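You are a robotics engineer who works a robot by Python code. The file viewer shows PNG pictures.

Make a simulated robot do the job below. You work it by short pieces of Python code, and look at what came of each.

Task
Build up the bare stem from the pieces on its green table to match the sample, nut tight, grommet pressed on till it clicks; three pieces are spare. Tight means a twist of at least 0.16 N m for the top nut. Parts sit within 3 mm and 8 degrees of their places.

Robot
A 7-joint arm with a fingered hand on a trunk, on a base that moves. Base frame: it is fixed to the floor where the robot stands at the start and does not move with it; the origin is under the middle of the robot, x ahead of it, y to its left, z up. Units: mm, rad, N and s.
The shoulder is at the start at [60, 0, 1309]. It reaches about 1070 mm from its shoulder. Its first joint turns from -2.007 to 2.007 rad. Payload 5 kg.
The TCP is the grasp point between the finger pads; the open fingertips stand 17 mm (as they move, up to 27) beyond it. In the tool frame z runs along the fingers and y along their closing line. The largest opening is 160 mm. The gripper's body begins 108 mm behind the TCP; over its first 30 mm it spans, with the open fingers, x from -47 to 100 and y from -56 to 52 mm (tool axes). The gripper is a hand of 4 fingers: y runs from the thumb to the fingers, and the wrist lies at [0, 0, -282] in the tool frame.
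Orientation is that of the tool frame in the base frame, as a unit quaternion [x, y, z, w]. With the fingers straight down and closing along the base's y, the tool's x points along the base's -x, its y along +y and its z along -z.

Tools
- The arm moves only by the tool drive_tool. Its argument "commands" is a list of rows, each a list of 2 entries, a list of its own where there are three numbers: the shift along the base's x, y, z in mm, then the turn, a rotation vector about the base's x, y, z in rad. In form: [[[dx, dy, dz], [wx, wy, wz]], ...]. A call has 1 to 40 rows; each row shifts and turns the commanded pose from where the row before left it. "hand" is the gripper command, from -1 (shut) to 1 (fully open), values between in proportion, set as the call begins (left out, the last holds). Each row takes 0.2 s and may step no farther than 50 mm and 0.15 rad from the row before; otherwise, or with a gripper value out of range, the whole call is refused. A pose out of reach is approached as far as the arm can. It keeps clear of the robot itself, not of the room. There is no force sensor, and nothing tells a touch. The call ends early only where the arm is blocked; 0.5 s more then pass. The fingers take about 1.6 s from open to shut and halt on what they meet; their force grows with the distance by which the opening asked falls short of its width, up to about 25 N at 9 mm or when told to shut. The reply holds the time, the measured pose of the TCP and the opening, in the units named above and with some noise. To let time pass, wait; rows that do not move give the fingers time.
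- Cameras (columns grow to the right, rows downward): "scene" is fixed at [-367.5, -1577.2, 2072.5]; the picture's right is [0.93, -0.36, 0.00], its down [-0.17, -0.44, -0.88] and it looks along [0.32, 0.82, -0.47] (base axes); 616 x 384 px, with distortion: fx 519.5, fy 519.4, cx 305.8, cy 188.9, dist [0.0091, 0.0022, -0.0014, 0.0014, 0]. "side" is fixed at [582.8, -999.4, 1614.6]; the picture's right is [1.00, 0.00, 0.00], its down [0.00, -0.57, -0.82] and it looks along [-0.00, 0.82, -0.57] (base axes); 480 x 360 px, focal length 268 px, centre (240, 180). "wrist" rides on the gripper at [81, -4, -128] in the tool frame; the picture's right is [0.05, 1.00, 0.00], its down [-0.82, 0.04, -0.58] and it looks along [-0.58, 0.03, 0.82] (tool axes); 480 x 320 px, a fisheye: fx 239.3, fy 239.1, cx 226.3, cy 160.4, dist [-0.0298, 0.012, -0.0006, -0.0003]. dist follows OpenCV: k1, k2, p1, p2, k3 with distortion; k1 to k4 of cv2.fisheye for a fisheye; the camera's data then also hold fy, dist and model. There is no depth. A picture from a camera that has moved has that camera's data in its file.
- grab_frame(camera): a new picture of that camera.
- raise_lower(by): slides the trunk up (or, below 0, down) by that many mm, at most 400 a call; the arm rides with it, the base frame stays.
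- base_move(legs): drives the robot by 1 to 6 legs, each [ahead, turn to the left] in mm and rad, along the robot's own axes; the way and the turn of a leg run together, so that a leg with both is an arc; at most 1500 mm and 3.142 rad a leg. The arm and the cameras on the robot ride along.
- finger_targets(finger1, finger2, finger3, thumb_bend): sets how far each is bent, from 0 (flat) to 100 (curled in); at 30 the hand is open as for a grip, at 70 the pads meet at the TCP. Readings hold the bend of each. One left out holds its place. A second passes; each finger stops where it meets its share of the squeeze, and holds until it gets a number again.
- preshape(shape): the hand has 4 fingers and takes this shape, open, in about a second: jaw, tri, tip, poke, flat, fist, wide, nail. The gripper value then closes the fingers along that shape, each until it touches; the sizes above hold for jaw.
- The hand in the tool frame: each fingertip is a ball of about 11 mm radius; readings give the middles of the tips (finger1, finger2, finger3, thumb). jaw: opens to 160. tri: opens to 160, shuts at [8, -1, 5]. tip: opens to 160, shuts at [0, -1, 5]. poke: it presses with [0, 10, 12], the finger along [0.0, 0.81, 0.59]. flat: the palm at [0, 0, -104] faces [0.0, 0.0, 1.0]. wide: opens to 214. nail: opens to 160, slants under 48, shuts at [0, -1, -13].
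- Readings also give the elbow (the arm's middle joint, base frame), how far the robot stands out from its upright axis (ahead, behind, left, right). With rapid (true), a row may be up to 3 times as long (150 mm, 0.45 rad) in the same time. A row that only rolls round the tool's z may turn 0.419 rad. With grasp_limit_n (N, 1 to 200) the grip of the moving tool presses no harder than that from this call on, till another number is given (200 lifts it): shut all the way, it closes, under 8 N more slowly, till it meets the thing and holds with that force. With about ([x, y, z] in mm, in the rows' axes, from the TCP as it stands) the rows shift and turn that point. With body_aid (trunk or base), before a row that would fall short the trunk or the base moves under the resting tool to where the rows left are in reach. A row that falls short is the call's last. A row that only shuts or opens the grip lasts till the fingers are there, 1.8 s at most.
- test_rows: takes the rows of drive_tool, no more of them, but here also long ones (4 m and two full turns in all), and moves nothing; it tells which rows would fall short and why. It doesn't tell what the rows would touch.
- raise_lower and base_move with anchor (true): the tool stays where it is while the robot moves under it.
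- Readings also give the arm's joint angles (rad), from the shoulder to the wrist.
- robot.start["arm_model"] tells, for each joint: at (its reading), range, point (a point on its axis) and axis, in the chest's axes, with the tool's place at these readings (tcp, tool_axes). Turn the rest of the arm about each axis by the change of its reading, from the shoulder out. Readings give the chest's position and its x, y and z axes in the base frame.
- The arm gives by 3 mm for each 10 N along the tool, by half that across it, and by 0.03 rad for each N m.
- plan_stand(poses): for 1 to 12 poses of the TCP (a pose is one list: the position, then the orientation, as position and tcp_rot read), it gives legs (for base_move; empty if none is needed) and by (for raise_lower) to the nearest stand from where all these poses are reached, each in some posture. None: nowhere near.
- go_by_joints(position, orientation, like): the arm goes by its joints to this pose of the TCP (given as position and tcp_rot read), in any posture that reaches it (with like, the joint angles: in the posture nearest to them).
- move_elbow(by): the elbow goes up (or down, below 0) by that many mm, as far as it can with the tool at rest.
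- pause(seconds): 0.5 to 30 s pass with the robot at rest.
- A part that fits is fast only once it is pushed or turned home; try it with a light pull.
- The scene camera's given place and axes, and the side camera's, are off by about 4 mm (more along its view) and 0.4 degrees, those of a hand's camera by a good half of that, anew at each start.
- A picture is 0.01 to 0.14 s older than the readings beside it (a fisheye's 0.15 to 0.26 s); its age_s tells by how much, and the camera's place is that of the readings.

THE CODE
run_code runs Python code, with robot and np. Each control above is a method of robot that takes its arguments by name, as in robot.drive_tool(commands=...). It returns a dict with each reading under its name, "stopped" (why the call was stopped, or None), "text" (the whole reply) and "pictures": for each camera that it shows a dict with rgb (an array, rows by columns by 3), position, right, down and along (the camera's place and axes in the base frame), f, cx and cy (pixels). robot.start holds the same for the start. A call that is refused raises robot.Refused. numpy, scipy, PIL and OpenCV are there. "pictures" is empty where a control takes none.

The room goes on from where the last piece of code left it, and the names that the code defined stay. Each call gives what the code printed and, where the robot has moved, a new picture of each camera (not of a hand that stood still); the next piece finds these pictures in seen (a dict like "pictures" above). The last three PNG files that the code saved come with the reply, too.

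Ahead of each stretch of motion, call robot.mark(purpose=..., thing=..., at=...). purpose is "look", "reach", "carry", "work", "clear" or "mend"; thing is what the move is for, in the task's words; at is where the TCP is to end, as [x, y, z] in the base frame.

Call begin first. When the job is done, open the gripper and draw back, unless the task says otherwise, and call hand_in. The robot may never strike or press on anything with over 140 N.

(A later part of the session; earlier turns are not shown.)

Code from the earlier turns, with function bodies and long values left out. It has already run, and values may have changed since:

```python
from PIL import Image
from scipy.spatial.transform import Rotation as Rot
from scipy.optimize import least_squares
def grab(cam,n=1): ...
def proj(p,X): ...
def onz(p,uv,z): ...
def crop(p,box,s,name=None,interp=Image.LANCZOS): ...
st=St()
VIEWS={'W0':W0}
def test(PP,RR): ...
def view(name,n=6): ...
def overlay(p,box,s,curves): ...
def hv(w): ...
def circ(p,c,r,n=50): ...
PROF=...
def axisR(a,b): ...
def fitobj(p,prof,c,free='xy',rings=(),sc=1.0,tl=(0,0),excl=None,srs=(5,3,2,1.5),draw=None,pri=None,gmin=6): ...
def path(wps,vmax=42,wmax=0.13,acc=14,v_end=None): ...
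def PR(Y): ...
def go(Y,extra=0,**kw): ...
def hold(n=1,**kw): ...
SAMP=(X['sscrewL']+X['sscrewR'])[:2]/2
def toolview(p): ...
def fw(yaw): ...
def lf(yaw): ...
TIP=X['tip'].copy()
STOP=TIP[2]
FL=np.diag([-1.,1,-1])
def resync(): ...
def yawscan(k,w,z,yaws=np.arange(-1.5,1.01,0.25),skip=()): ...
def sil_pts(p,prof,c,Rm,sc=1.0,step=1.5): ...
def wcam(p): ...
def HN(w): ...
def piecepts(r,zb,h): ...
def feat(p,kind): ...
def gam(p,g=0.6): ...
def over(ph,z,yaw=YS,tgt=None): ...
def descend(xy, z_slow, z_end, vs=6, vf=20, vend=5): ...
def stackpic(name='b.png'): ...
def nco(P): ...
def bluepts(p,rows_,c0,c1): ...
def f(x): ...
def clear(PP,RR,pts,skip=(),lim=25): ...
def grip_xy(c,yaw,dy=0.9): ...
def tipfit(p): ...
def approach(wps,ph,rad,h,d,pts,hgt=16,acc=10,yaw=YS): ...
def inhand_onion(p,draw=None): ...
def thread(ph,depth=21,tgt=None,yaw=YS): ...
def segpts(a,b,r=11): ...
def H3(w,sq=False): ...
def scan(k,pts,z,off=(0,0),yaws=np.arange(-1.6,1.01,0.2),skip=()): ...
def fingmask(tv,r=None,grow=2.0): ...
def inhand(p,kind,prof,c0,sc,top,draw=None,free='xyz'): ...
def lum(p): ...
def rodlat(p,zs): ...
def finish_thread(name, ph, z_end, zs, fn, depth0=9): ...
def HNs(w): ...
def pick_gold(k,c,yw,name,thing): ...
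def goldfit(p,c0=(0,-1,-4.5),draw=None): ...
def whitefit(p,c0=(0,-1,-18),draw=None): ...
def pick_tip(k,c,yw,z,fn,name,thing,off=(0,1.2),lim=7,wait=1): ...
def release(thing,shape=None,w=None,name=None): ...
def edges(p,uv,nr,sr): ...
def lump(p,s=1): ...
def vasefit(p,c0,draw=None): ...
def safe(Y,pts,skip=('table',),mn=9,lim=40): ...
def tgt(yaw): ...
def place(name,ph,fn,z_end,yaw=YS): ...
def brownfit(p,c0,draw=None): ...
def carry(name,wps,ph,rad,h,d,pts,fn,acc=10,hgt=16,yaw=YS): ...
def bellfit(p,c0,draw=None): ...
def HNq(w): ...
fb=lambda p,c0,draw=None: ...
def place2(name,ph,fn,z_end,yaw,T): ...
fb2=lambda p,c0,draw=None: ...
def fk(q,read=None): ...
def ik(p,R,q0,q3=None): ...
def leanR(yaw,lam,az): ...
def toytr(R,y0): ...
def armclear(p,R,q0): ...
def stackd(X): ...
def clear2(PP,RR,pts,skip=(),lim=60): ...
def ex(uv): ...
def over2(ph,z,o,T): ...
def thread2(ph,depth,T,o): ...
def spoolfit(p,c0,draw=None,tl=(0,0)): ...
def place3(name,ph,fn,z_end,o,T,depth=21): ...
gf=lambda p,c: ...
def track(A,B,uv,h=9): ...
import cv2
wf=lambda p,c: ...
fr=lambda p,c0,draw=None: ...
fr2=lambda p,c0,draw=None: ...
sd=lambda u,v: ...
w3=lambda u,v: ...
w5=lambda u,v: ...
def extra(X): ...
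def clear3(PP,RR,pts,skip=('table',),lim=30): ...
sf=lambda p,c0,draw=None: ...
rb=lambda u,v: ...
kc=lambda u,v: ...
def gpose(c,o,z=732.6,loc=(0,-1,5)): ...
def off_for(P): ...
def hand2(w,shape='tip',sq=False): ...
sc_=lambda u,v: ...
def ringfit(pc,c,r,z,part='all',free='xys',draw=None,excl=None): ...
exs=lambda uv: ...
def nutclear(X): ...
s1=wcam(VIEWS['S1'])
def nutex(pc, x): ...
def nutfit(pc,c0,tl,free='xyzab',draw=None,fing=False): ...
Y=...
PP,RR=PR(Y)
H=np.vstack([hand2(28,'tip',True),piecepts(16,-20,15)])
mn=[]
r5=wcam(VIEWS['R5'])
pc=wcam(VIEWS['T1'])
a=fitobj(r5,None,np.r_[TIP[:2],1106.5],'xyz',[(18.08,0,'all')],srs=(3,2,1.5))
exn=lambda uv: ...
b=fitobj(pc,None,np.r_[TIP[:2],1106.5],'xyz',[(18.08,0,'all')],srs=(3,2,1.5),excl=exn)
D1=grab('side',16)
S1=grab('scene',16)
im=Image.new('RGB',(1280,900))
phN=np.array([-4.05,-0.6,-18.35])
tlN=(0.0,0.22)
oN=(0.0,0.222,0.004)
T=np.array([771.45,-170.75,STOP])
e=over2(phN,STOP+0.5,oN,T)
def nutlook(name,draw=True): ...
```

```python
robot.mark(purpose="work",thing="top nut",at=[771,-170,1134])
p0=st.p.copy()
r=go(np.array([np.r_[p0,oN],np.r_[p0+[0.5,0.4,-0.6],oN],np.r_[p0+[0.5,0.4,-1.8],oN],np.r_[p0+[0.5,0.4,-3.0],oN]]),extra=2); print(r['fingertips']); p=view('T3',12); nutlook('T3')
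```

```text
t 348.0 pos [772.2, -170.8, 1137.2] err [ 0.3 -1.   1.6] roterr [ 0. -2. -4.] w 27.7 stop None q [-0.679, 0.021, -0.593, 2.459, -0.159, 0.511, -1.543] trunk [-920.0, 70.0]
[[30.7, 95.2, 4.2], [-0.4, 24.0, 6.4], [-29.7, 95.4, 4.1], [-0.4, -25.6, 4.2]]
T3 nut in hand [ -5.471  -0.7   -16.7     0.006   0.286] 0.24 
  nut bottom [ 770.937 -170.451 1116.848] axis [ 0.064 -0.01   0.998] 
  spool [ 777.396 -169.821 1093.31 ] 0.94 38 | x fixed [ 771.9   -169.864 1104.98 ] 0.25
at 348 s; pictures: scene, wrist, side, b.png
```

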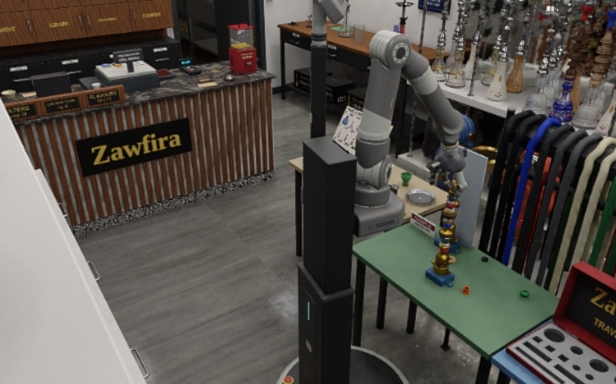

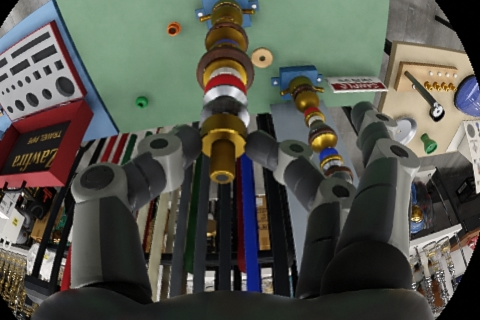

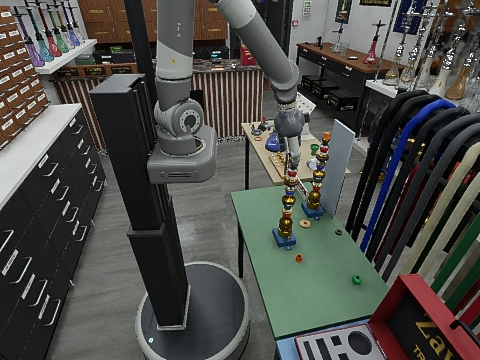

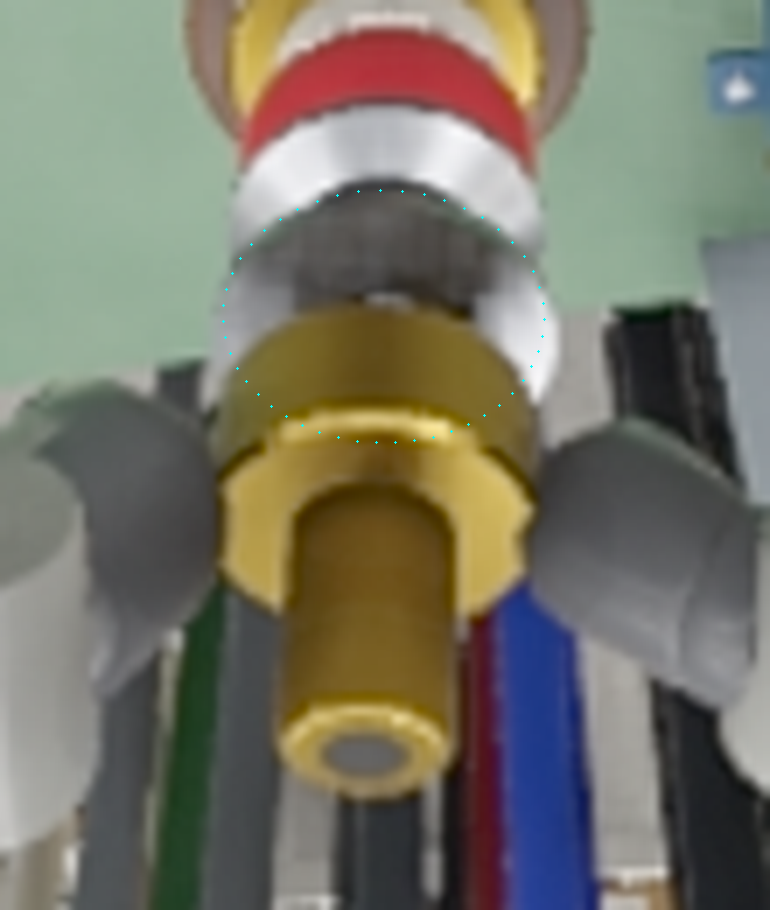

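```python
CN=np.array([771.0,-170.35])
def cone(dyaw,dz=0,step=0.147,shift=(0,0),dtilt=0):
    n=int(np.ceil(abs(dyaw)/step)); Y=[np.r_[st.p,st.yaw,st.tilt,st.roll]]; d0=np.r_[st.p[:2]+shift-CN,0]
    for i in range(1,n+1):
        f=i/n; d=Rot.from_rotvec([0,0,dyaw*f]).apply(d0); Y.append(np.r_[CN+d[:2],st.p[2]+dz*f,st.yaw+dyaw*f,st.tilt+dtilt*f,st.roll])
    return np.array(Y)
r=go(np.array([np.r_[st.p,oN],np.r_[st.p+[-0.8,0,0],oN]]),extra=1); p=view('T4',12); nutlook('T4',False)
r=go(cone(-1.17,-0.3),extra=2); print(r['fingertips']); p=view('T5',12); nutlook('T5')
```

```text
t 348.5 pos [772.0, -170.7, 1137.0] err [ 0.9 -0.9  1.4] roterr [ 0. -2. -4.] w 27.7 stop None q [-0.679, 0.021, -0.593, 2.461, -0.159, 0.51, -1.543] trunk [-920.0, 70.0]
T4 nut in hand [ -5.598  -0.656 -16.631   0.008   0.281] 0.3 
  nut bottom [ 769.998 -170.406 1116.887] axis [ 0.059 -0.012  0.998] 
  spool [ 778.712 -169.654 1091.05 ] 0.91 38 | x fixed [ 771.9   -169.783 1105.054] 0.21
t 350.8 pos [772.0, -170.5, 1137.1] err [ 0.5 -0.3  1.8] roterr [ 1. -7. -1.] w 27.7 stop None q [-0.913, 0.157, -0.716, 2.332, -0.386, 0.763, -0.199] trunk [-920.0, 70.0]
[[30.7, 95.2, 4.2], [-0.4, 24.0, 6.4], [-29.7, 95.4, 4.1], [-0.4, -25.6, 4.2]]
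T5 nut in hand [ -6.248  -0.348 -16.912   0.013   0.316] 0.38 
  nut bottom [ 770.619 -168.802 1116.171] axis [ 0.021 -0.093  0.995] 
  spool [ 771.696 -169.582 1104.879] 0.32 36 | x fixed [ 771.9   -169.913 1104.282] 0.27
at 351 s; pictures: scene, wrist, side, b.png
```

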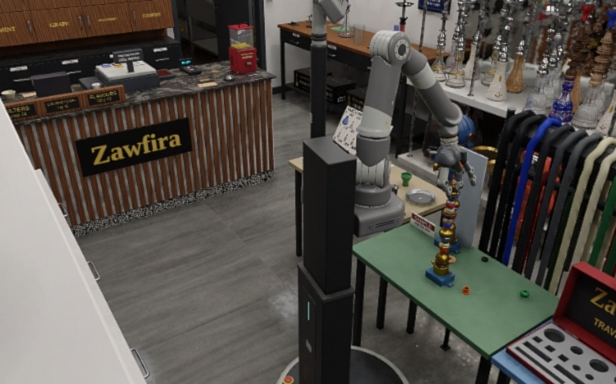

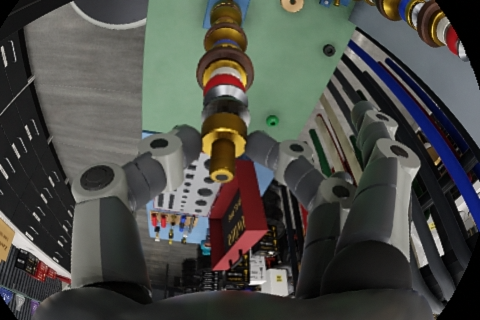

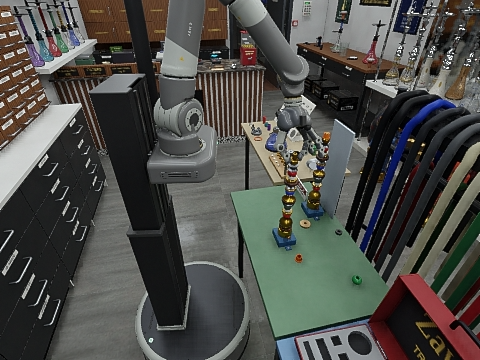

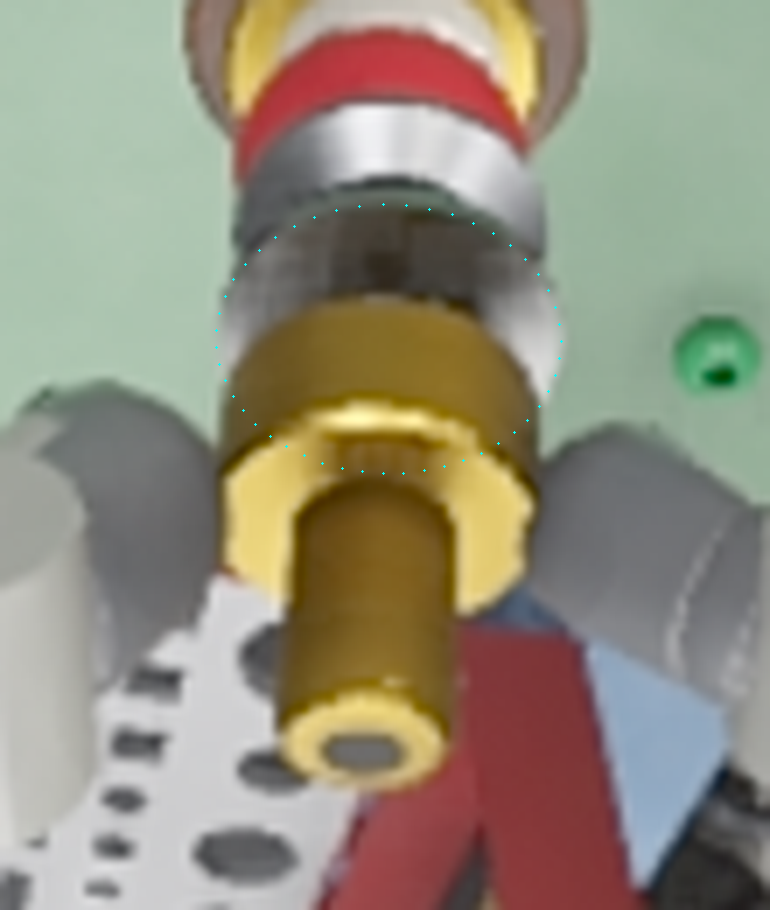

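```python
D1=grab('side',24); S1=grab('scene',24); DN5,SN5=D1,S1
im=Image.new('RGB',(1280,900)); im.paste(crop(gam(D1,0.8),(278,138,310,183),20,interp=Image.BICUBIC),(0,0)); im.paste(crop(gam(S1,0.8),(436,172,468,217),20,interp=Image.BICUBIC),(640,0)); im.save('b.png')
im=Image.new('RGB',(1320,700))
for i,k in enumerate(('T2','T3','T5')): im.paste(crop(gam(VIEWS[k]),(197,80,252,167),8),(i*440,0))
im.save('a.png')
for k,v in VIEWS.items():
    if k in('W5','Q4c','Q5','L4c','K3','R3'): print(k,proj(wcam(v),np.r_[SAMP,1120]))
im=Image.new('RGB',(1280,640)); im.paste(crop(gam(VIEWS['Q5']),(410,195,474,259),10),(0,0)); im.paste(crop(gam(VIEWS['K3']),(415,85,479,149),10),(640,0)); im.save('c.png')
```

```text
W5 [[208.583 359.889]]
K3 [[445.867 125.998]]
L4c [[541.91 159.88]]
Q4c [[436.783 235.487]]
Q5 [[436.783 235.487]]
R3 [[429.289   9.665]]
at 351 s; pictures: b.png, a.png, c.png
```

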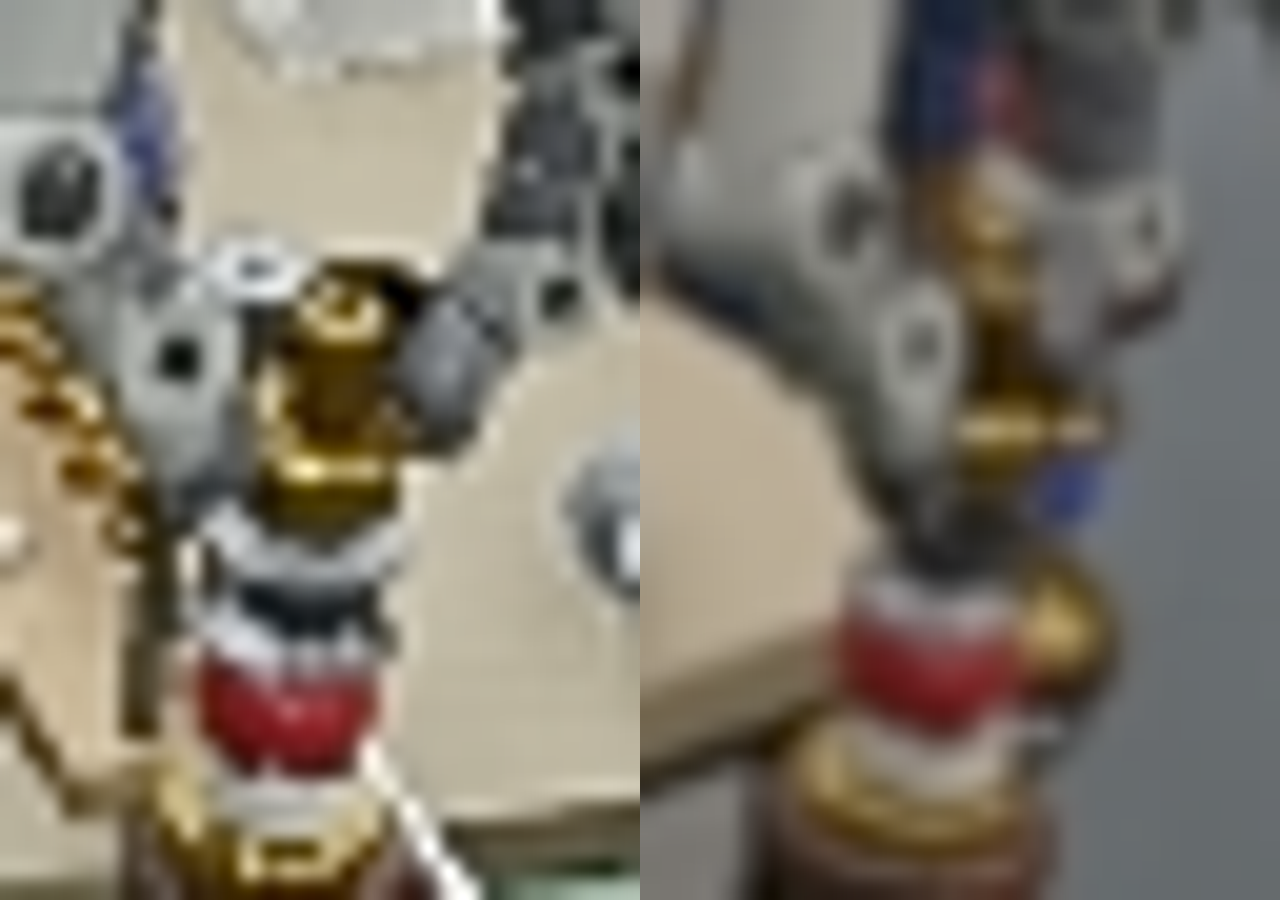

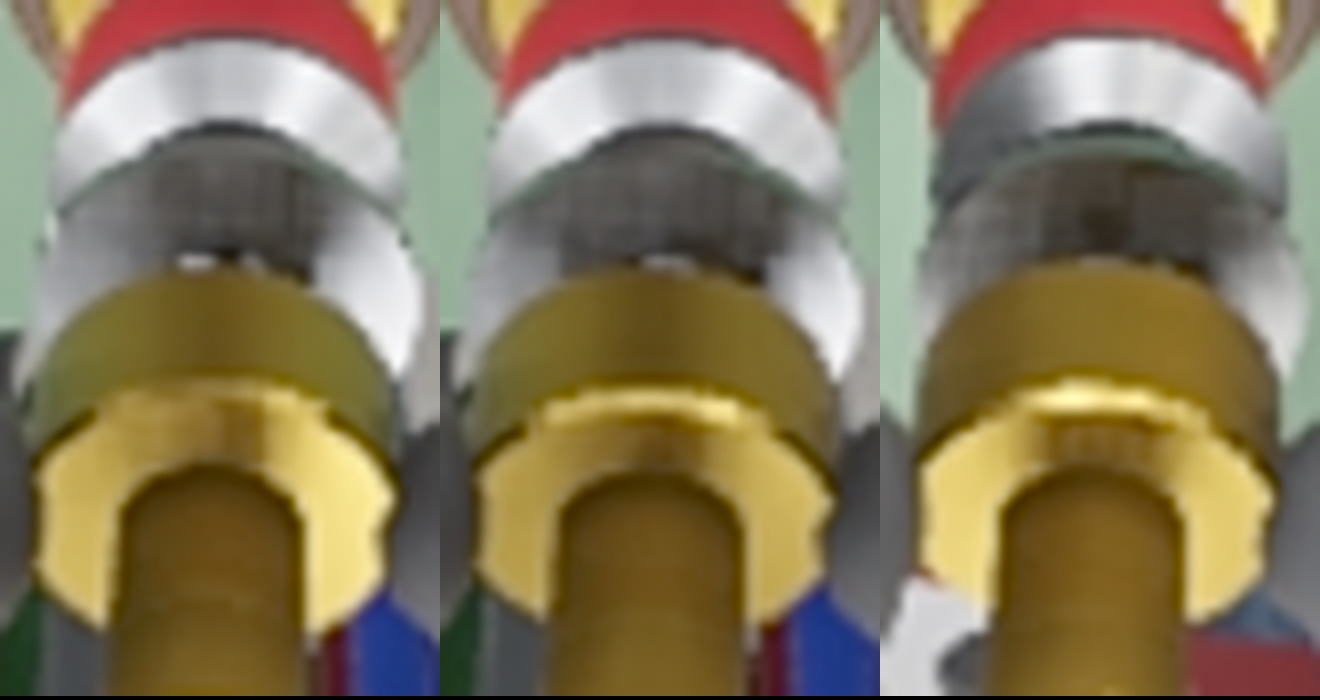

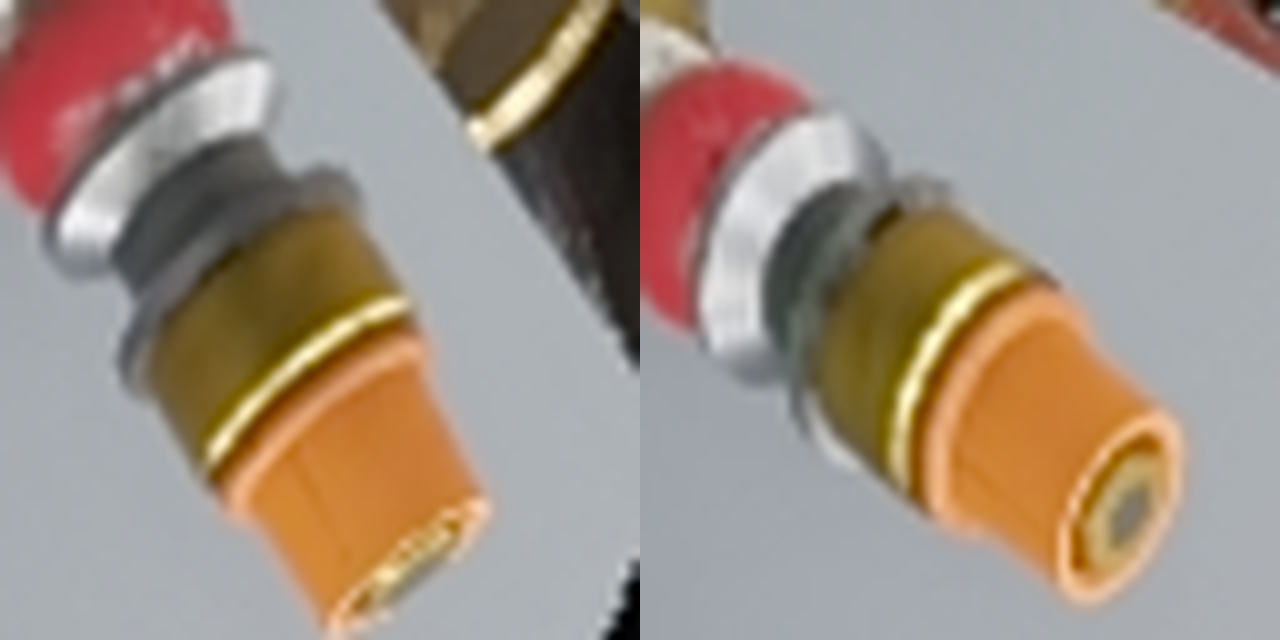

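```python
def lk(pa,pb,uv,uv0=None,win=15):
    a=cv2.cvtColor(pa['rgb'],cv2.COLOR_RGB2GRAY); b=cv2.cvtColor(pb['rgb'],cv2.COLOR_RGB2GRAY)
    uv=np.float32(uv).reshape(-1,1,2); g=uv.copy() if uv0 is None else np.float32(uv0).reshape(-1,1,2)
    o,s,e=cv2.calcOpticalFlowPyrLK(a,b,uv,g,winSize=(win,win),maxLevel=0,flags=cv2.OPTFLOW_USE_INITIAL_FLOW,criteria=(3,50,0.001)); return o.reshape(-1,2)
pa=VIEWS['T2']; ca=wcam(pa)
FE={'grommet':((174,30),735),'green':((142,101),735),'tan':((262,56),728),'sscrew':((275,82),726),'sign':((355,85),770),'case':((68,83),786),'onion':((303,97),835),'sblue':((329,153),985),'wood':((226,50),1036),'red':((226,76),1072),'spool':((226,86),1086),'plate':((428,142),760)}
X=np.array([onz(ca,np.array(v[0],float),v[1])[0] for v in FE.values()]); uv=np.array([v[0] for v in FE.values()],float)
for k in ('T1','T3','T4'):
    pb=VIEWS[k]; cb=wcam(pb); pr=proj(cb,X); o=lk(pa,pb,uv,pr,11); d=o-pr
    print(k,{n:(round(float(a),2),round(float(b),2)) for n,(a,b) in zip(FE,d)})
    def f(x):
        q=dict(cb); Rr=Rot.from_rotvec(x[3:]); tc=pb['cmd'][0]; q['position']=tc+x[:3]+Rr.apply(np.array(cb['position'])-tc)
        for a in('right','down','along'): q[a]=Rr.apply(cb[a])
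        return (proj(q,X)-o).ravel()
    s=least_squares(f,np.zeros(6),loss='soft_l1',f_scale=0.15,x_scale=[1,1,1,.003,.003,.003]); print('   true minus commanded, relative to T2:',s.x[:3],s.x[3:]*1000,np.abs(s.fun).mean())
```

```text
T1 {'grommet': (-0.11, -0.2), 'green': (-0.23, -0.03), 'tan': (-0.3, -0.13), 'sscrew': (-0.24, -0.02), 'sign': (-0.49, -0.21), 'case': (-0.57, 0.1), 'onion': (-0.24, 0.34), 'sblue': (-0.94, -0.49), 'wood': (-7.41, 0.55), 'red': (0.76, -0.57), 'spool': (0.21, -0.8), 'plate': (-0.24, 0.13)}
   true minus commanded, relative to T2: [ 0.346 -0.253  0.71 ] [1.669 1.246 1.196] 0.5129689087801553
T3 {'grommet': (0.11, -0.45), 'green': (0.11, -0.38), 'tan': (0.17, -0.46), 'sscrew': (0.01, -0.35), 'sign': (0.14, -0.21), 'case': (0.22, -0.56), 'onion': (0.01, -0.22), 'sblue': (0.14, -0.35), 'wood': (-2.19, -0.97), 'red': (0.42, -1.17), 'spool': (0.49, -1.11), 'plate': (-0.08, -0.05)}
   true minus commanded, relative to T2: [ 0.759 -0.21   0.527] [-0.424 -0.008  1.   ] 0.1668738023575956
T4 {'grommet': (0.15, -0.43), 'green': (0.04, -0.25), 'tan': (0.24, -0.36), 'sscrew': (0.23, -0.25), 'sign': (0.35, -0.26), 'case': (-0.04, -0.56), 'onion': (0.34, 0.1), 'sblue': (-0.24, 0.08), 'wood': (-8.26, 0.07), 'red': (-3.41, -1.74), 'spool': (0.58, -1.37), 'plate': (0.05, -0.12)}
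   true minus commanded, relative to T2: [ 1.384  2.891 -0.485] [-5.858  0.524 -2.279] 0.6416558003668497
at 351 s; pictures: none, as the robot has not moved
```

```python
phN=np.array([-5.8,-0.35,-18.26]); tlN=(0.013,0.316); CN=np.array([771.1,-170.1])
o1=(st.yaw,0.318,-0.012); e=over2(phN,1116.5,o1,np.r_[CN,0]); print(e-st.p)
Y0=np.array([np.r_[st.p,st.yaw,st.tilt,st.roll],np.r_[(st.p+e)/2,st.yaw,(st.tilt+0.318)/2,-0.004],np.r_[e,o1]])
sv=(st.p.copy(),st.yaw,st.tilt,st.roll); st.p=e; st.tilt=0.318; st.roll=-0.012; Y1=cone(-1.17,-0.3); st.p,st.yaw,st.tilt,st.roll=sv
r=go(np.vstack([Y0,Y1[1:]]),extra=2,hand=-1,grasp_limit_n=11); print(r['fingertips']); p=view('T6',12); nutlook('T6')
```

```text
[0.049 0.511 0.389]
t 353.3 pos [772.4, -170.3, 1137.6] err [0.7 0.1 2.2] roterr [-5. -5. -4.] w 26.8 stop None q [-0.899, 0.436, -0.822, 2.075, -0.188, 1.204, 0.476] trunk [-920.0, 70.0]
[[30.7, 95.2, 4.2], [-0.4, 24.0, 6.4], [-29.7, 95.4, 4.1], [0.2, -25.8, 4.0]]
T6 nut in hand [ -7.897  -0.161 -16.671   0.049   0.395] 0.27 
  nut bottom [ 772.374 -169.052 1115.909] axis [-0.079 -0.031  0.996] 
  spool [ 770.537 -170.65  1102.966] 0.25 38 | x fixed [ 771.9   -169.461 1105.261] 0.4
at 353 s; pictures: scene, wrist, side, b.png
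```

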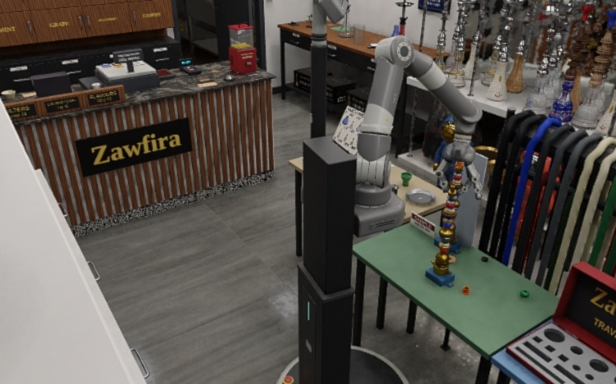

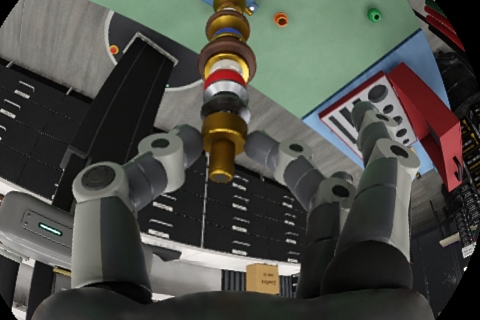

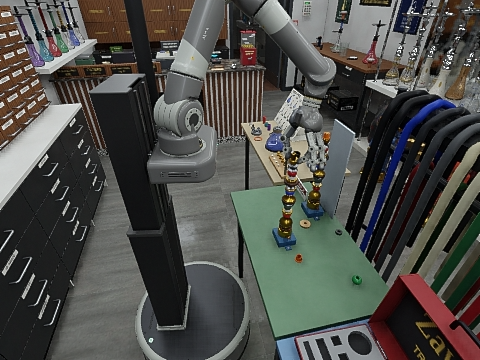

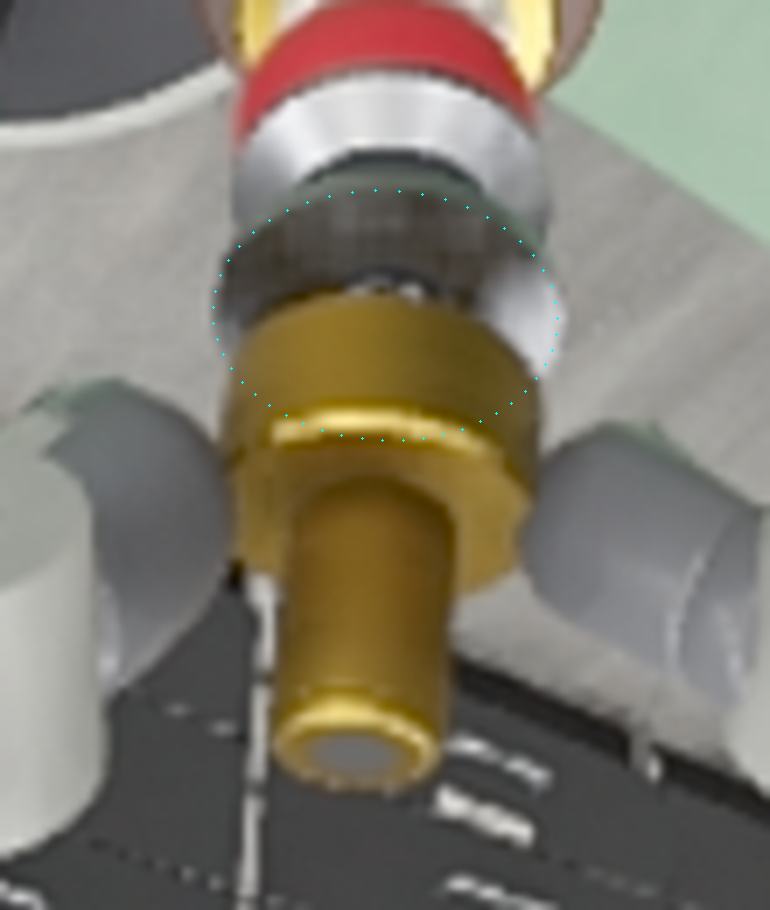

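```python
o1=(st.yaw,st.tilt,st.roll); sh=-1.5*fw(st.yaw)+0.5*lf(st.yaw)
r=go(np.array([np.r_[st.p,o1],np.r_[st.p+sh*0.6,o1],np.r_[st.p+sh,o1]]),extra=2); print(r['fingertips']); p=view('T7',12); phN=np.array([-7.2,-0.2,-18.]); tlN=(0.03,0.36); nutlook('T7')
```

```text
t 354.2 pos [773.0, -169.5, 1137.6] err [-0.1  0.1  2.2] roterr [-7. -3. -1.] w 26.8 stop None q [-0.897, 0.438, -0.82, 2.072, -0.187, 1.206, 0.473] trunk [-920.0, 70.0]
[[30.7, 95.2, 4.2], [-0.4, 24.0, 6.4], [-29.7, 95.4, 4.1], [0.2, -25.8, 4.0]]
T7 nut in hand [ -8.043  -0.192 -16.623   0.05    0.398] 0.25 
  nut bottom [ 773.861 -168.189 1115.91 ] axis [-0.082 -0.032  0.996] 
  spool [ 771.828 -169.771 1103.519] 0.2 37 | x fixed [ 771.9   -169.712 1103.645] 0.2
at 354 s; pictures: scene, wrist, side, b.png
```

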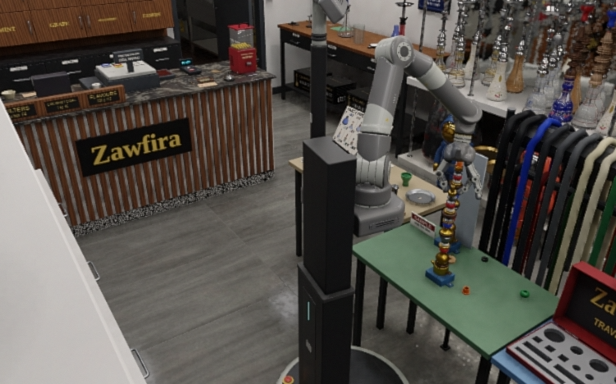

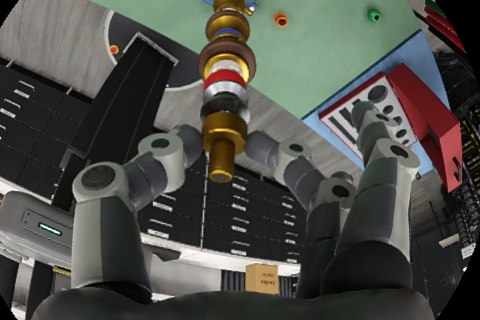

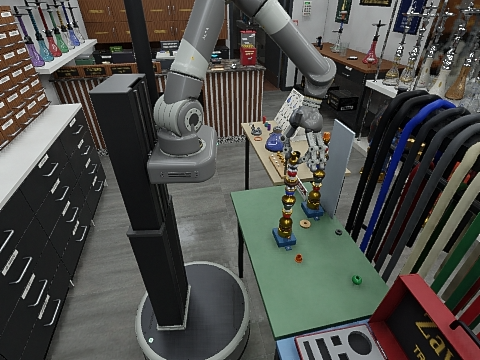

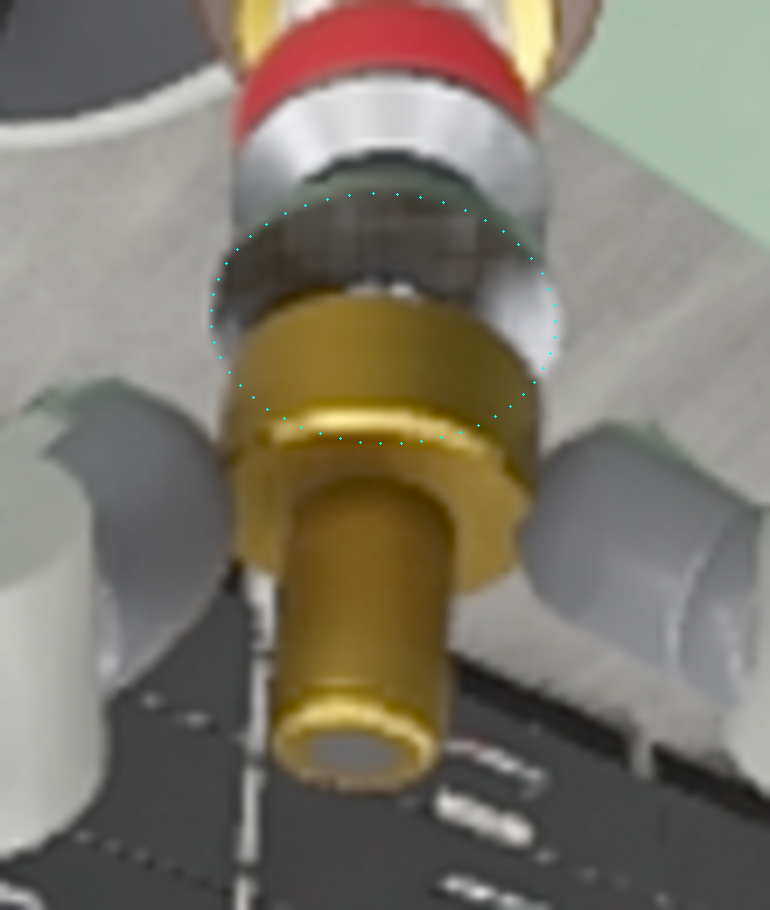

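```python
sh=-1.8*fw(st.yaw)+0.4*lf(st.yaw)
r=go(np.array([np.r_[st.p,o1],np.r_[st.p+sh*0.6,o1],np.r_[st.p+sh,o1]]),extra=2); print(r['fingertips']); p=view('T8',12); nutlook('T8')
```

```text
t 355.1 pos [774.5, -170.1, 1136.7] err [-0.1 -1.5  1.3] roterr [-8. -1. -1.] w 26.8 stop None q [-0.894, 0.443, -0.819, 2.066, -0.185, 1.208, 0.471] trunk [-920.0, 70.0]
[[30.7, 95.2, 4.2], [-0.4, 24.0, 6.4], [-29.7, 95.4, 4.1], [0.2, -25.8, 4.0]]
T8 nut in hand [ -6.342  -0.266 -17.73    0.042   0.309] 0.38 
  nut bottom [ 773.978 -168.528 1115.391] axis [-0.015  0.027  1.   ] 
  spool [ 771.687 -170.186 1102.706] 0.17 36 | x fixed [ 771.9   -169.999 1103.078] 0.19
at 355 s; pictures: scene, wrist, side, b.png
```

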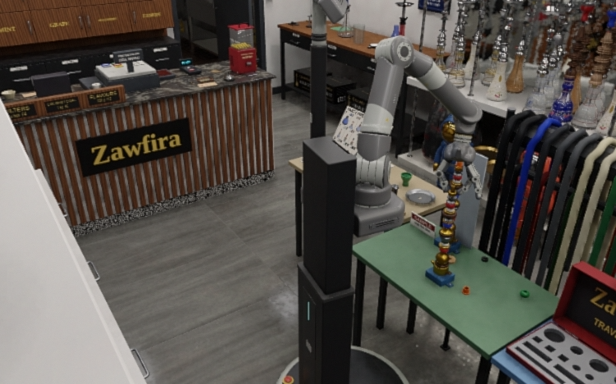

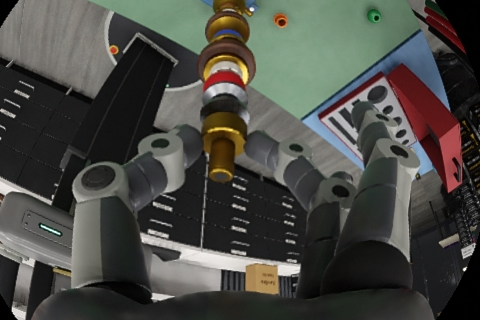

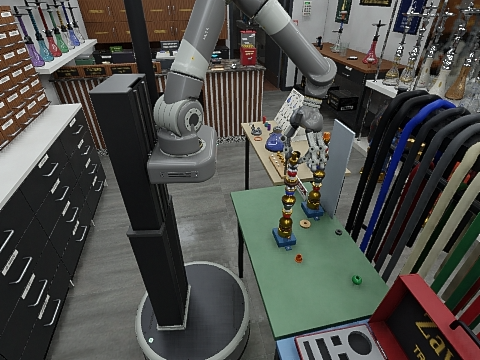

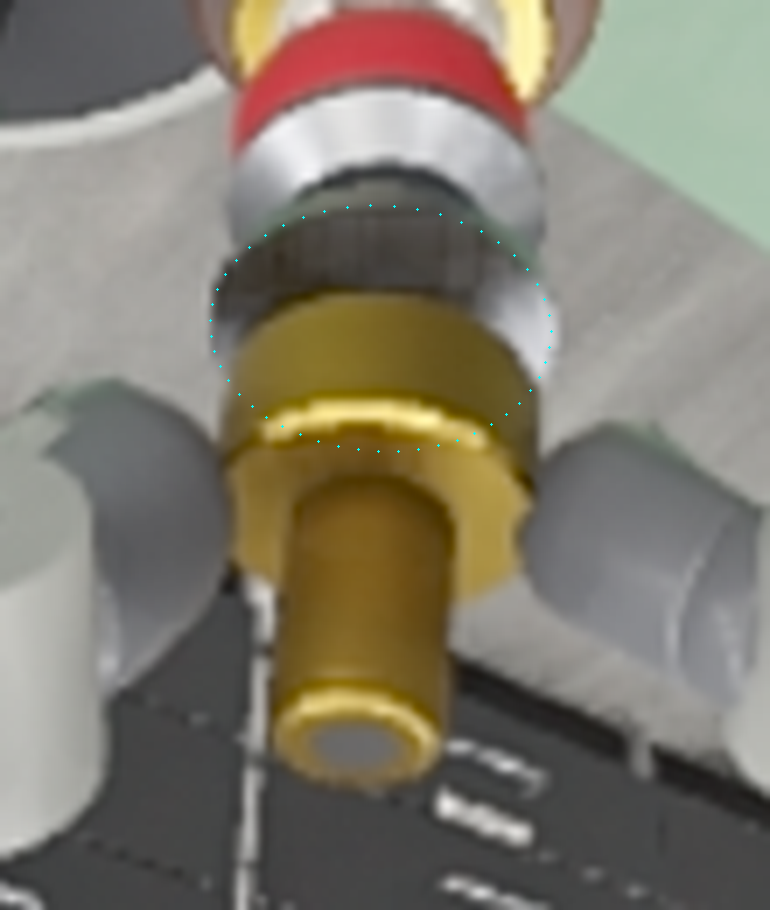

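```python
def cone2(C,dyaw,dz=0,step=0.145,sh=(0,0),dtilt=0,droll=0):
    n=int(np.ceil(abs(dyaw)/step)); Y=[np.r_[st.p,st.yaw,st.tilt,st.roll]]; d0=np.r_[st.p[:2]-C,0]; ds=sh[0]*fw(st.yaw)+sh[1]*lf(st.yaw)
    for i in range(1,n+1):
        f=i/n; h=min(1,2.5*f); d=Rot.from_rotvec([0,0,dyaw*f]).apply(d0+ds*h); Y.append(np.r_[C+d[:2],st.p[2]+dz*f,st.yaw+dyaw*f,st.tilt+dtilt*h,st.roll+droll*h])
    return np.array(Y)
CN=np.array([771.8,-169.5]); Y=cone2(CN,-1.0,-0.1,sh=(0,0.5),droll=-0.026)
if test(*PR(Y)):
    r=go(Y,extra=2); print(r['fingertips']); p=view('T9',12); phN=np.array([-6.3,-0.2,-18.]); tlN=(0.04,0.31); nutlook('T9')
```

```text
7 rows: every row is in reach
t 357.0 pos [774.5, -171.8, 1136.6] err [0.5 0.1 1.3] roterr [-2. -1. -8.] w 25.1 stop None q [-0.792, 0.531, -0.969, 2.037, 0.127, 1.408, 0.937] trunk [-920.0, 70.0]
[[30.7, 95.2, 4.2], [0.3, 22.2, 5.1], [-29.7, 95.4, 4.1], [0.0, -23.8, 4.1]]
T9 nut in hand [ -7.013  -0.276 -19.23    0.149   0.275] 0.2 
  nut bottom [ 773.978 -170.751 1113.679] axis [0.061 0.099 0.993] 
  spool [ 770.833 -169.241 1101.887] 0.15 34 | x fixed [ 771.9   -169.508 1103.385] 0.2
at 357 s; pictures: scene, wrist, side, b.png
```

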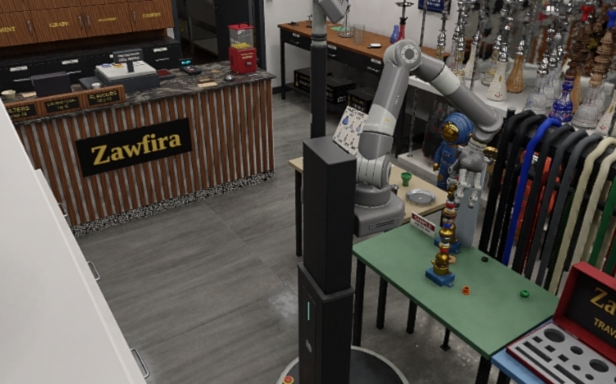

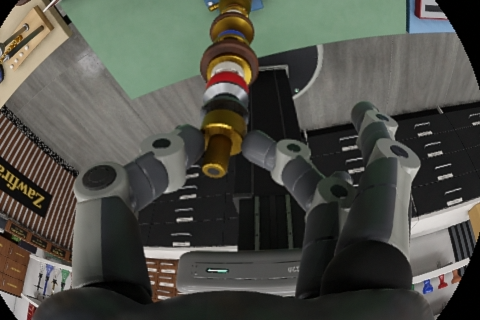

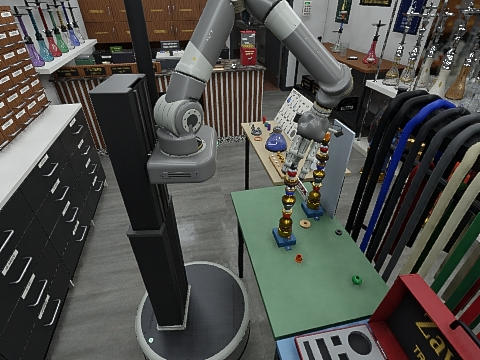

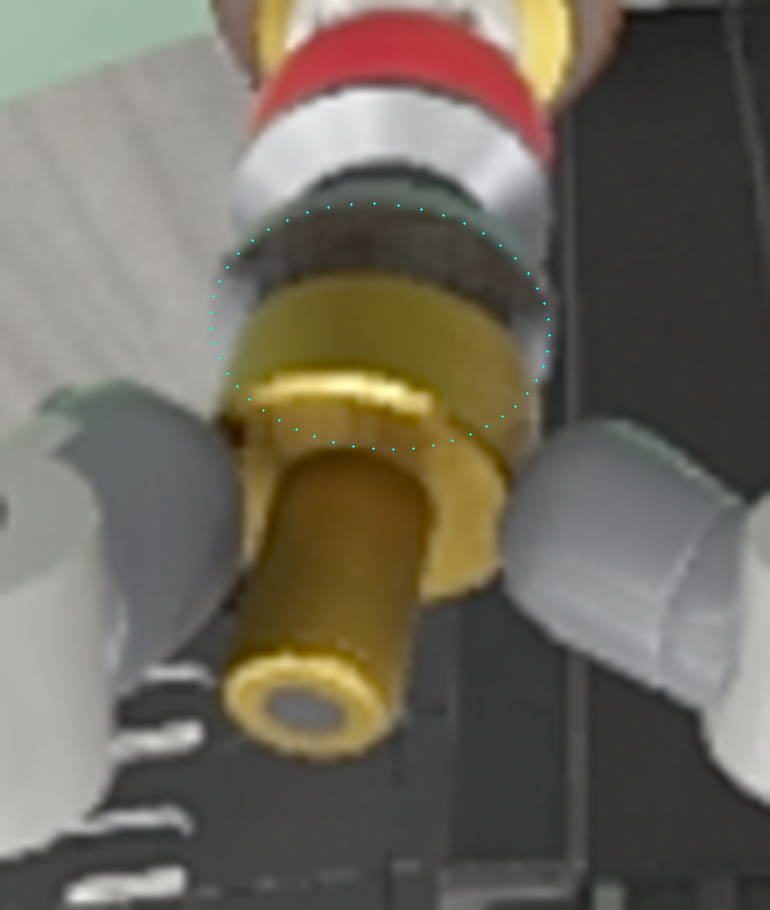

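```python
def sub(p,kind):
    q=dict(p); I=p['rgbf']; R_,G_,B_=I[...,0],I[...,1],I[...,2]
    q['rgbf']=np.repeat(np.clip(((R_+G_)/2-B_)/(R_+G_+B_+30)*500,-50,110)[...,None],3,2).astype(np.float32); q['orig']=p; return q
PROF['nut']=[(15.2,0),(16,0.8),(16,15),(15,16),(7,16.01),(7,39.4),(6.4,40)]
x,e,n=fitobj(sub(s1,0),PROF['nut'],[965.4,144.8,720],'xys',draw='a.png'); print('S1',x,e,n)
x,e,n=fitobj(s1,PROF['nut'],[965.4,144.8,720],'xys',srs=(2,1.5)); print('S1 raw',x,e,n)
for k,c0,t0 in (('S3',(-2.5,-1,-20.5),(-0.02,0.22)),('T1',(-2.5,-.6,-20),(0,0.22)),('T8',(-4.3,-.3,-20.7),(0.04,0.31)),('T9',(-5,-.3,-22),(0.15,0.275))):
    tv=toolview(VIEWS[k]); exf=lambda uv:(abs(uv[:,0]-224)>18)&(uv[:,1]>134)&(uv[:,1]<152)
    x,e,n=fitobj(sub(tv,0),PROF['nut'],c0,'xyzab',tl=t0,excl=exf,srs=(3,2,1.5),draw='b.png' if k=='T9' else None); print(k,x,e,n)
D1=grab('side',24); S1=grab('scene',24)
im=Image.new('RGB',(1280,900)); im.paste(crop(gam(D1,0.8),(278,138,310,183),20,interp=Image.BICUBIC),(0,0)); im.paste(crop(gam(S1,0.8),(436,172,468,217),20,interp=Image.BICUBIC),(640,0)); im.save('c.png')
```

```text
S1 [966.388 144.669 720.      0.      0.      1.014] 0.17 83
S1 raw [965.175 144.726 720.      0.      0.      0.972] 0.25 82
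S3 [ -3.587  -1.516 -18.536  -0.042   0.21    1.   ] 0.26 96
T1 [ -3.747  -1.282 -17.943  -0.007   0.256   1.   ] 0.3 88
T8 [ -8.177  -1.668 -15.257  -0.003   0.321   1.   ] 0.42 104
T9 [ -8.957   0.16  -16.468   0.169   0.286   1.   ] 0.23 99
at 357 s; pictures: a.png, b.png, c.png
```

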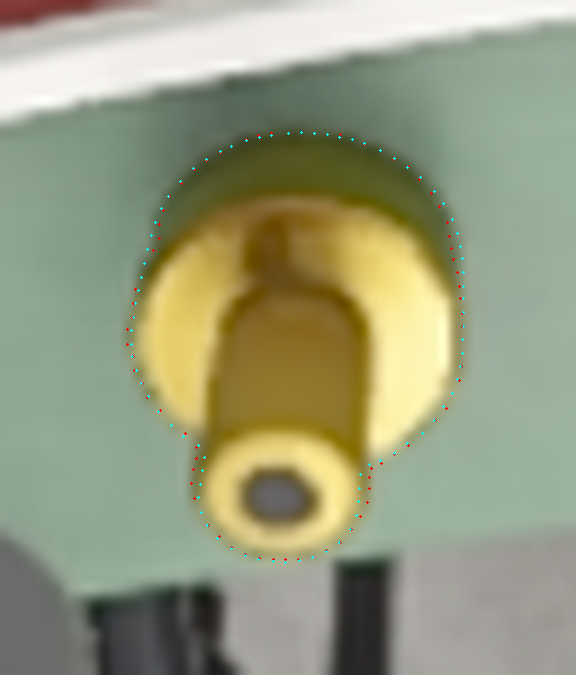

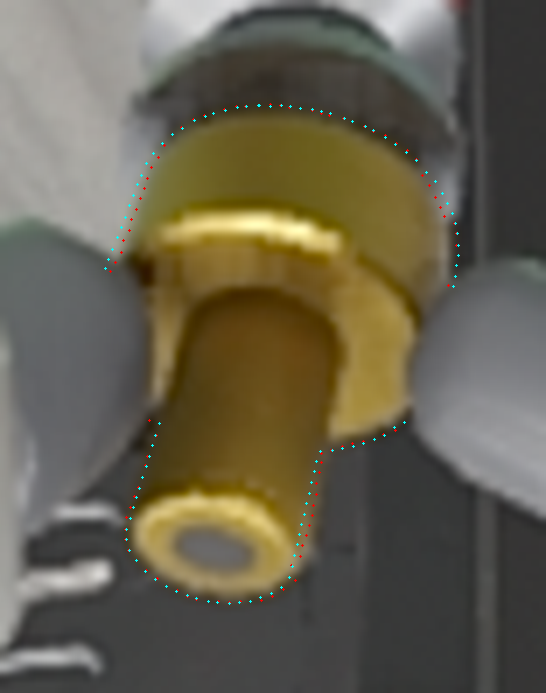

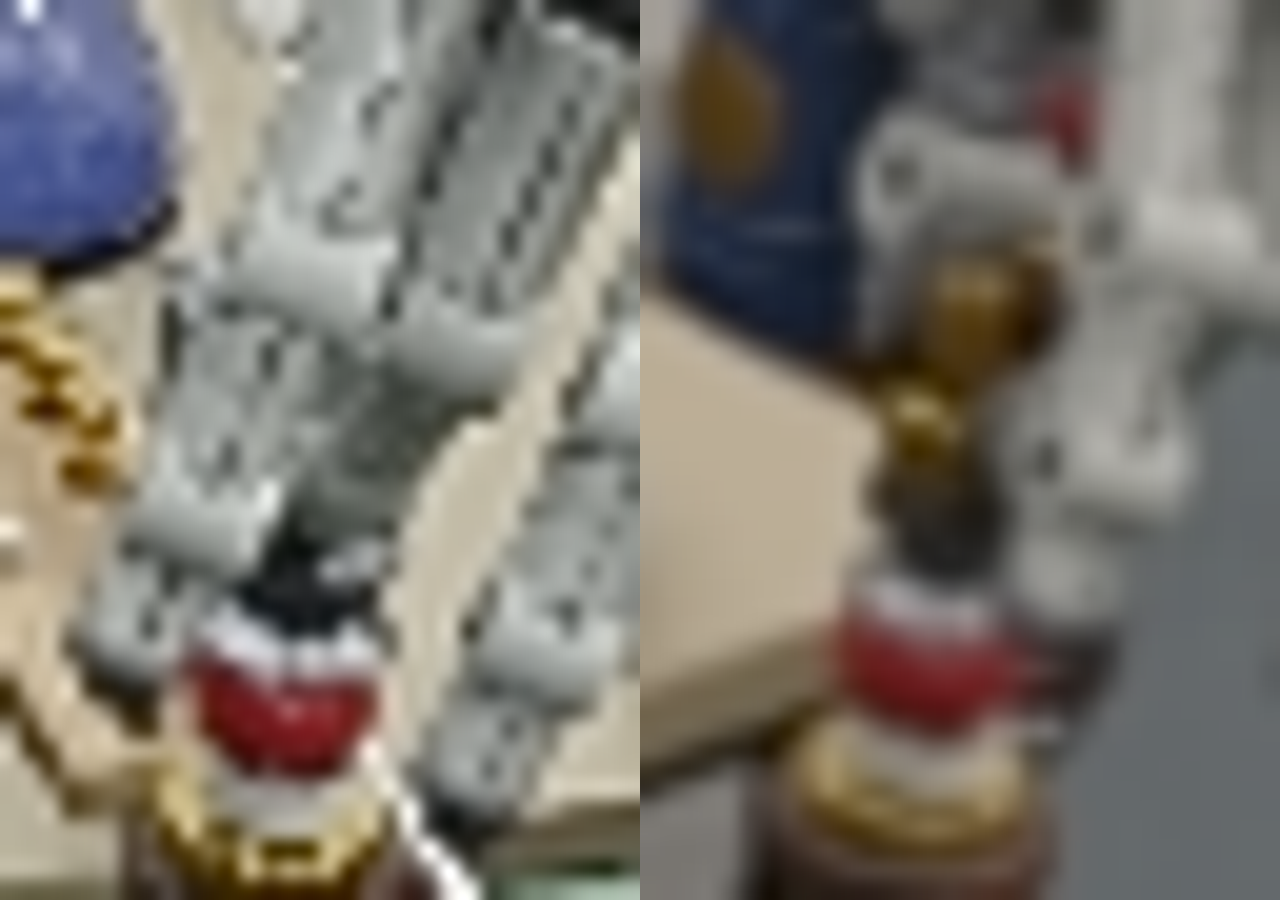

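```python
def edgev(P,c,r,ax=(0,0,1)):
    ax=np.array(ax,float); e1=np.cross([0,1,0],ax); e1/=np.linalg.norm(e1); e2=np.cross(ax,e1); t=np.linspace(0,2*np.pi,200); uv=proj(P,c+r*(np.cos(t)[:,None]*e1+np.sin(t)[:,None]*e2)); i=uv[:,1].argmax(); return uv[i].round(2)
sp=np.array([771.7,-169.6,1106.5]); ax5=np.array([0.021,-0.093,0.995]); f5=fw(-1.17)
print('spool top front',edgev(DN5,sp,18),'spool lower flange front',edgev(DN5,sp-[0,0,20.5],18))
for nm,b0,gp in (('sunk',0,9.96),('on top',2.7,12.75)):
    c=np.r_[771.1,-170.0,1106.5+gp]-b0*f5; print(nm,'nut bottom front',edgev(DN5,c+0.5*ax5,15.6,ax5),'top chamfer front',edgev(DN5,c+15.3*ax5,15.4,ax5),'spigot top',proj(DN5,c+39.6*ax5)[0].round(2))
np.set_printoptions(linewidth=200,precision=0)
for u in (293,294,295): print(u,[(v,tuple(DN5['rgbf'][v,u].round().astype(int).tolist())) for v in range(158,174)])
print([(v,[int(DN5['rgbf'][v,u].mean()) for u in range(291,299)]) for v in range(150,157)])
np.set_printoptions(precision=3)
```

```text
spool top front [294.02 167.66] spool lower flange front [293.37 172.48]
sunk nut bottom front [294.19 165.21] top chamfer front [294.81 161.81] spigot top [295.1 153.6]
on top nut bottom front [293.87 164.17] top chamfer front [294.49 160.76] spigot top [294.78 152.56]
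293 [(158, (37, 19, 0)), (159, (39, 20, 0)), (160, (96, 75, 14)), (161, (255, 236, 168)), (162, (70, 54, 0)), (163, (49, 38, 2)), (164, (45, 39, 20)), (165, (75, 75, 70)), (166, (134, 138, 139)), (167, (66, 71, 73)), (168, (20, 24, 25)), (169, (24, 28, 30)), (170, (138, 139, 141)), (171, (129, 109, 111)), (172, (108, 48, 51)), (173, (137, 42, 47))]
294 [(158, (53, 36, 5)), (159, (42, 23, 0)), (160, (69, 48, 0)), (161, (167, 146, 82)), (162, (55, 38, 0)), (163, (55, 43, 6)), (164, (45, 38, 19)), (165, (56, 56, 51)), (166, (142, 146, 147)), (167, (61, 65, 67)), (168, (16, 20, 22)), (169, (21, 25, 27)), (170, (107, 107, 109)), (171, (107, 85, 87)), (172, (110, 46, 49)), (173, (136, 40, 44))]
295 [(158, (52, 34, 5)), (159, (42, 22, 0)), (160, (72, 50, 0)), (161, (162, 140, 81)), (162, (58, 41, 0)), (163, (52, 41, 9)), (164, (46, 41, 26)), (165, (122, 123, 120)), (166, (138, 141, 142)), (167, (62, 65, 66)), (168, (21, 23, 23)), (169, (92, 95, 96)), (170, (162, 161, 162)), (171, (111, 88, 88)), (172, (98, 37, 36)), (173, (108, 24, 23))]
[(150, [204, 171, 169, 181, 191, 192, 189, 194]), (151, [139, 217, 160, 41, 25, 26, 31, 104]), (152, [228, 196, 59, 129, 49, 39, 0, 6]), (153, [46, 47, 157, 91, 44, 171, 30, 0]), (154, [32, 39, 74, 158, 157, 140, 35, 39]), (155, [35, 10, 22, 33, 35, 29, 15, 71]), (156, [107, 46, 25, 28, 29, 29, 42, 69])]
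at 357 s; pictures: none, as the robot has not moved
```

```python
r=hold(2,hand=hv(46)); print(r['fingertips']); p=view('T10',12); phN=np.array([-7,-0.3,-19.5]); tlN=(0.06,0.29); nutlook('T10')
```

```text
t 358.5 pos [773.9, -174.0, 1137.8] err [-0.1 -2.1  2.5] roterr [-6.  2. -6.] w 47.0 stop None q [-0.794, 0.532, -0.969, 2.037, 0.126, 1.405, 0.937] trunk [-920.0, 70.0]
[[30.4, 123.4, -13.3], [0.5, 32.7, 6.2], [-30.1, 124.7, -14.3], [-0.3, -35.5, 3.7]]
T10 nut in hand [ -7.403  -1.497 -20.033   0.036   0.285] 0.3 
  nut bottom [ 774.341 -169.546 1112.841] axis [ 0.032 -0.009  0.999] 
  spool [ 771.146 -168.423 1102.737] 0.2 34 | x fixed [ 771.9   -168.638 1103.769] 0.27
at 359 s; pictures: scene, wrist, side, b.png
```

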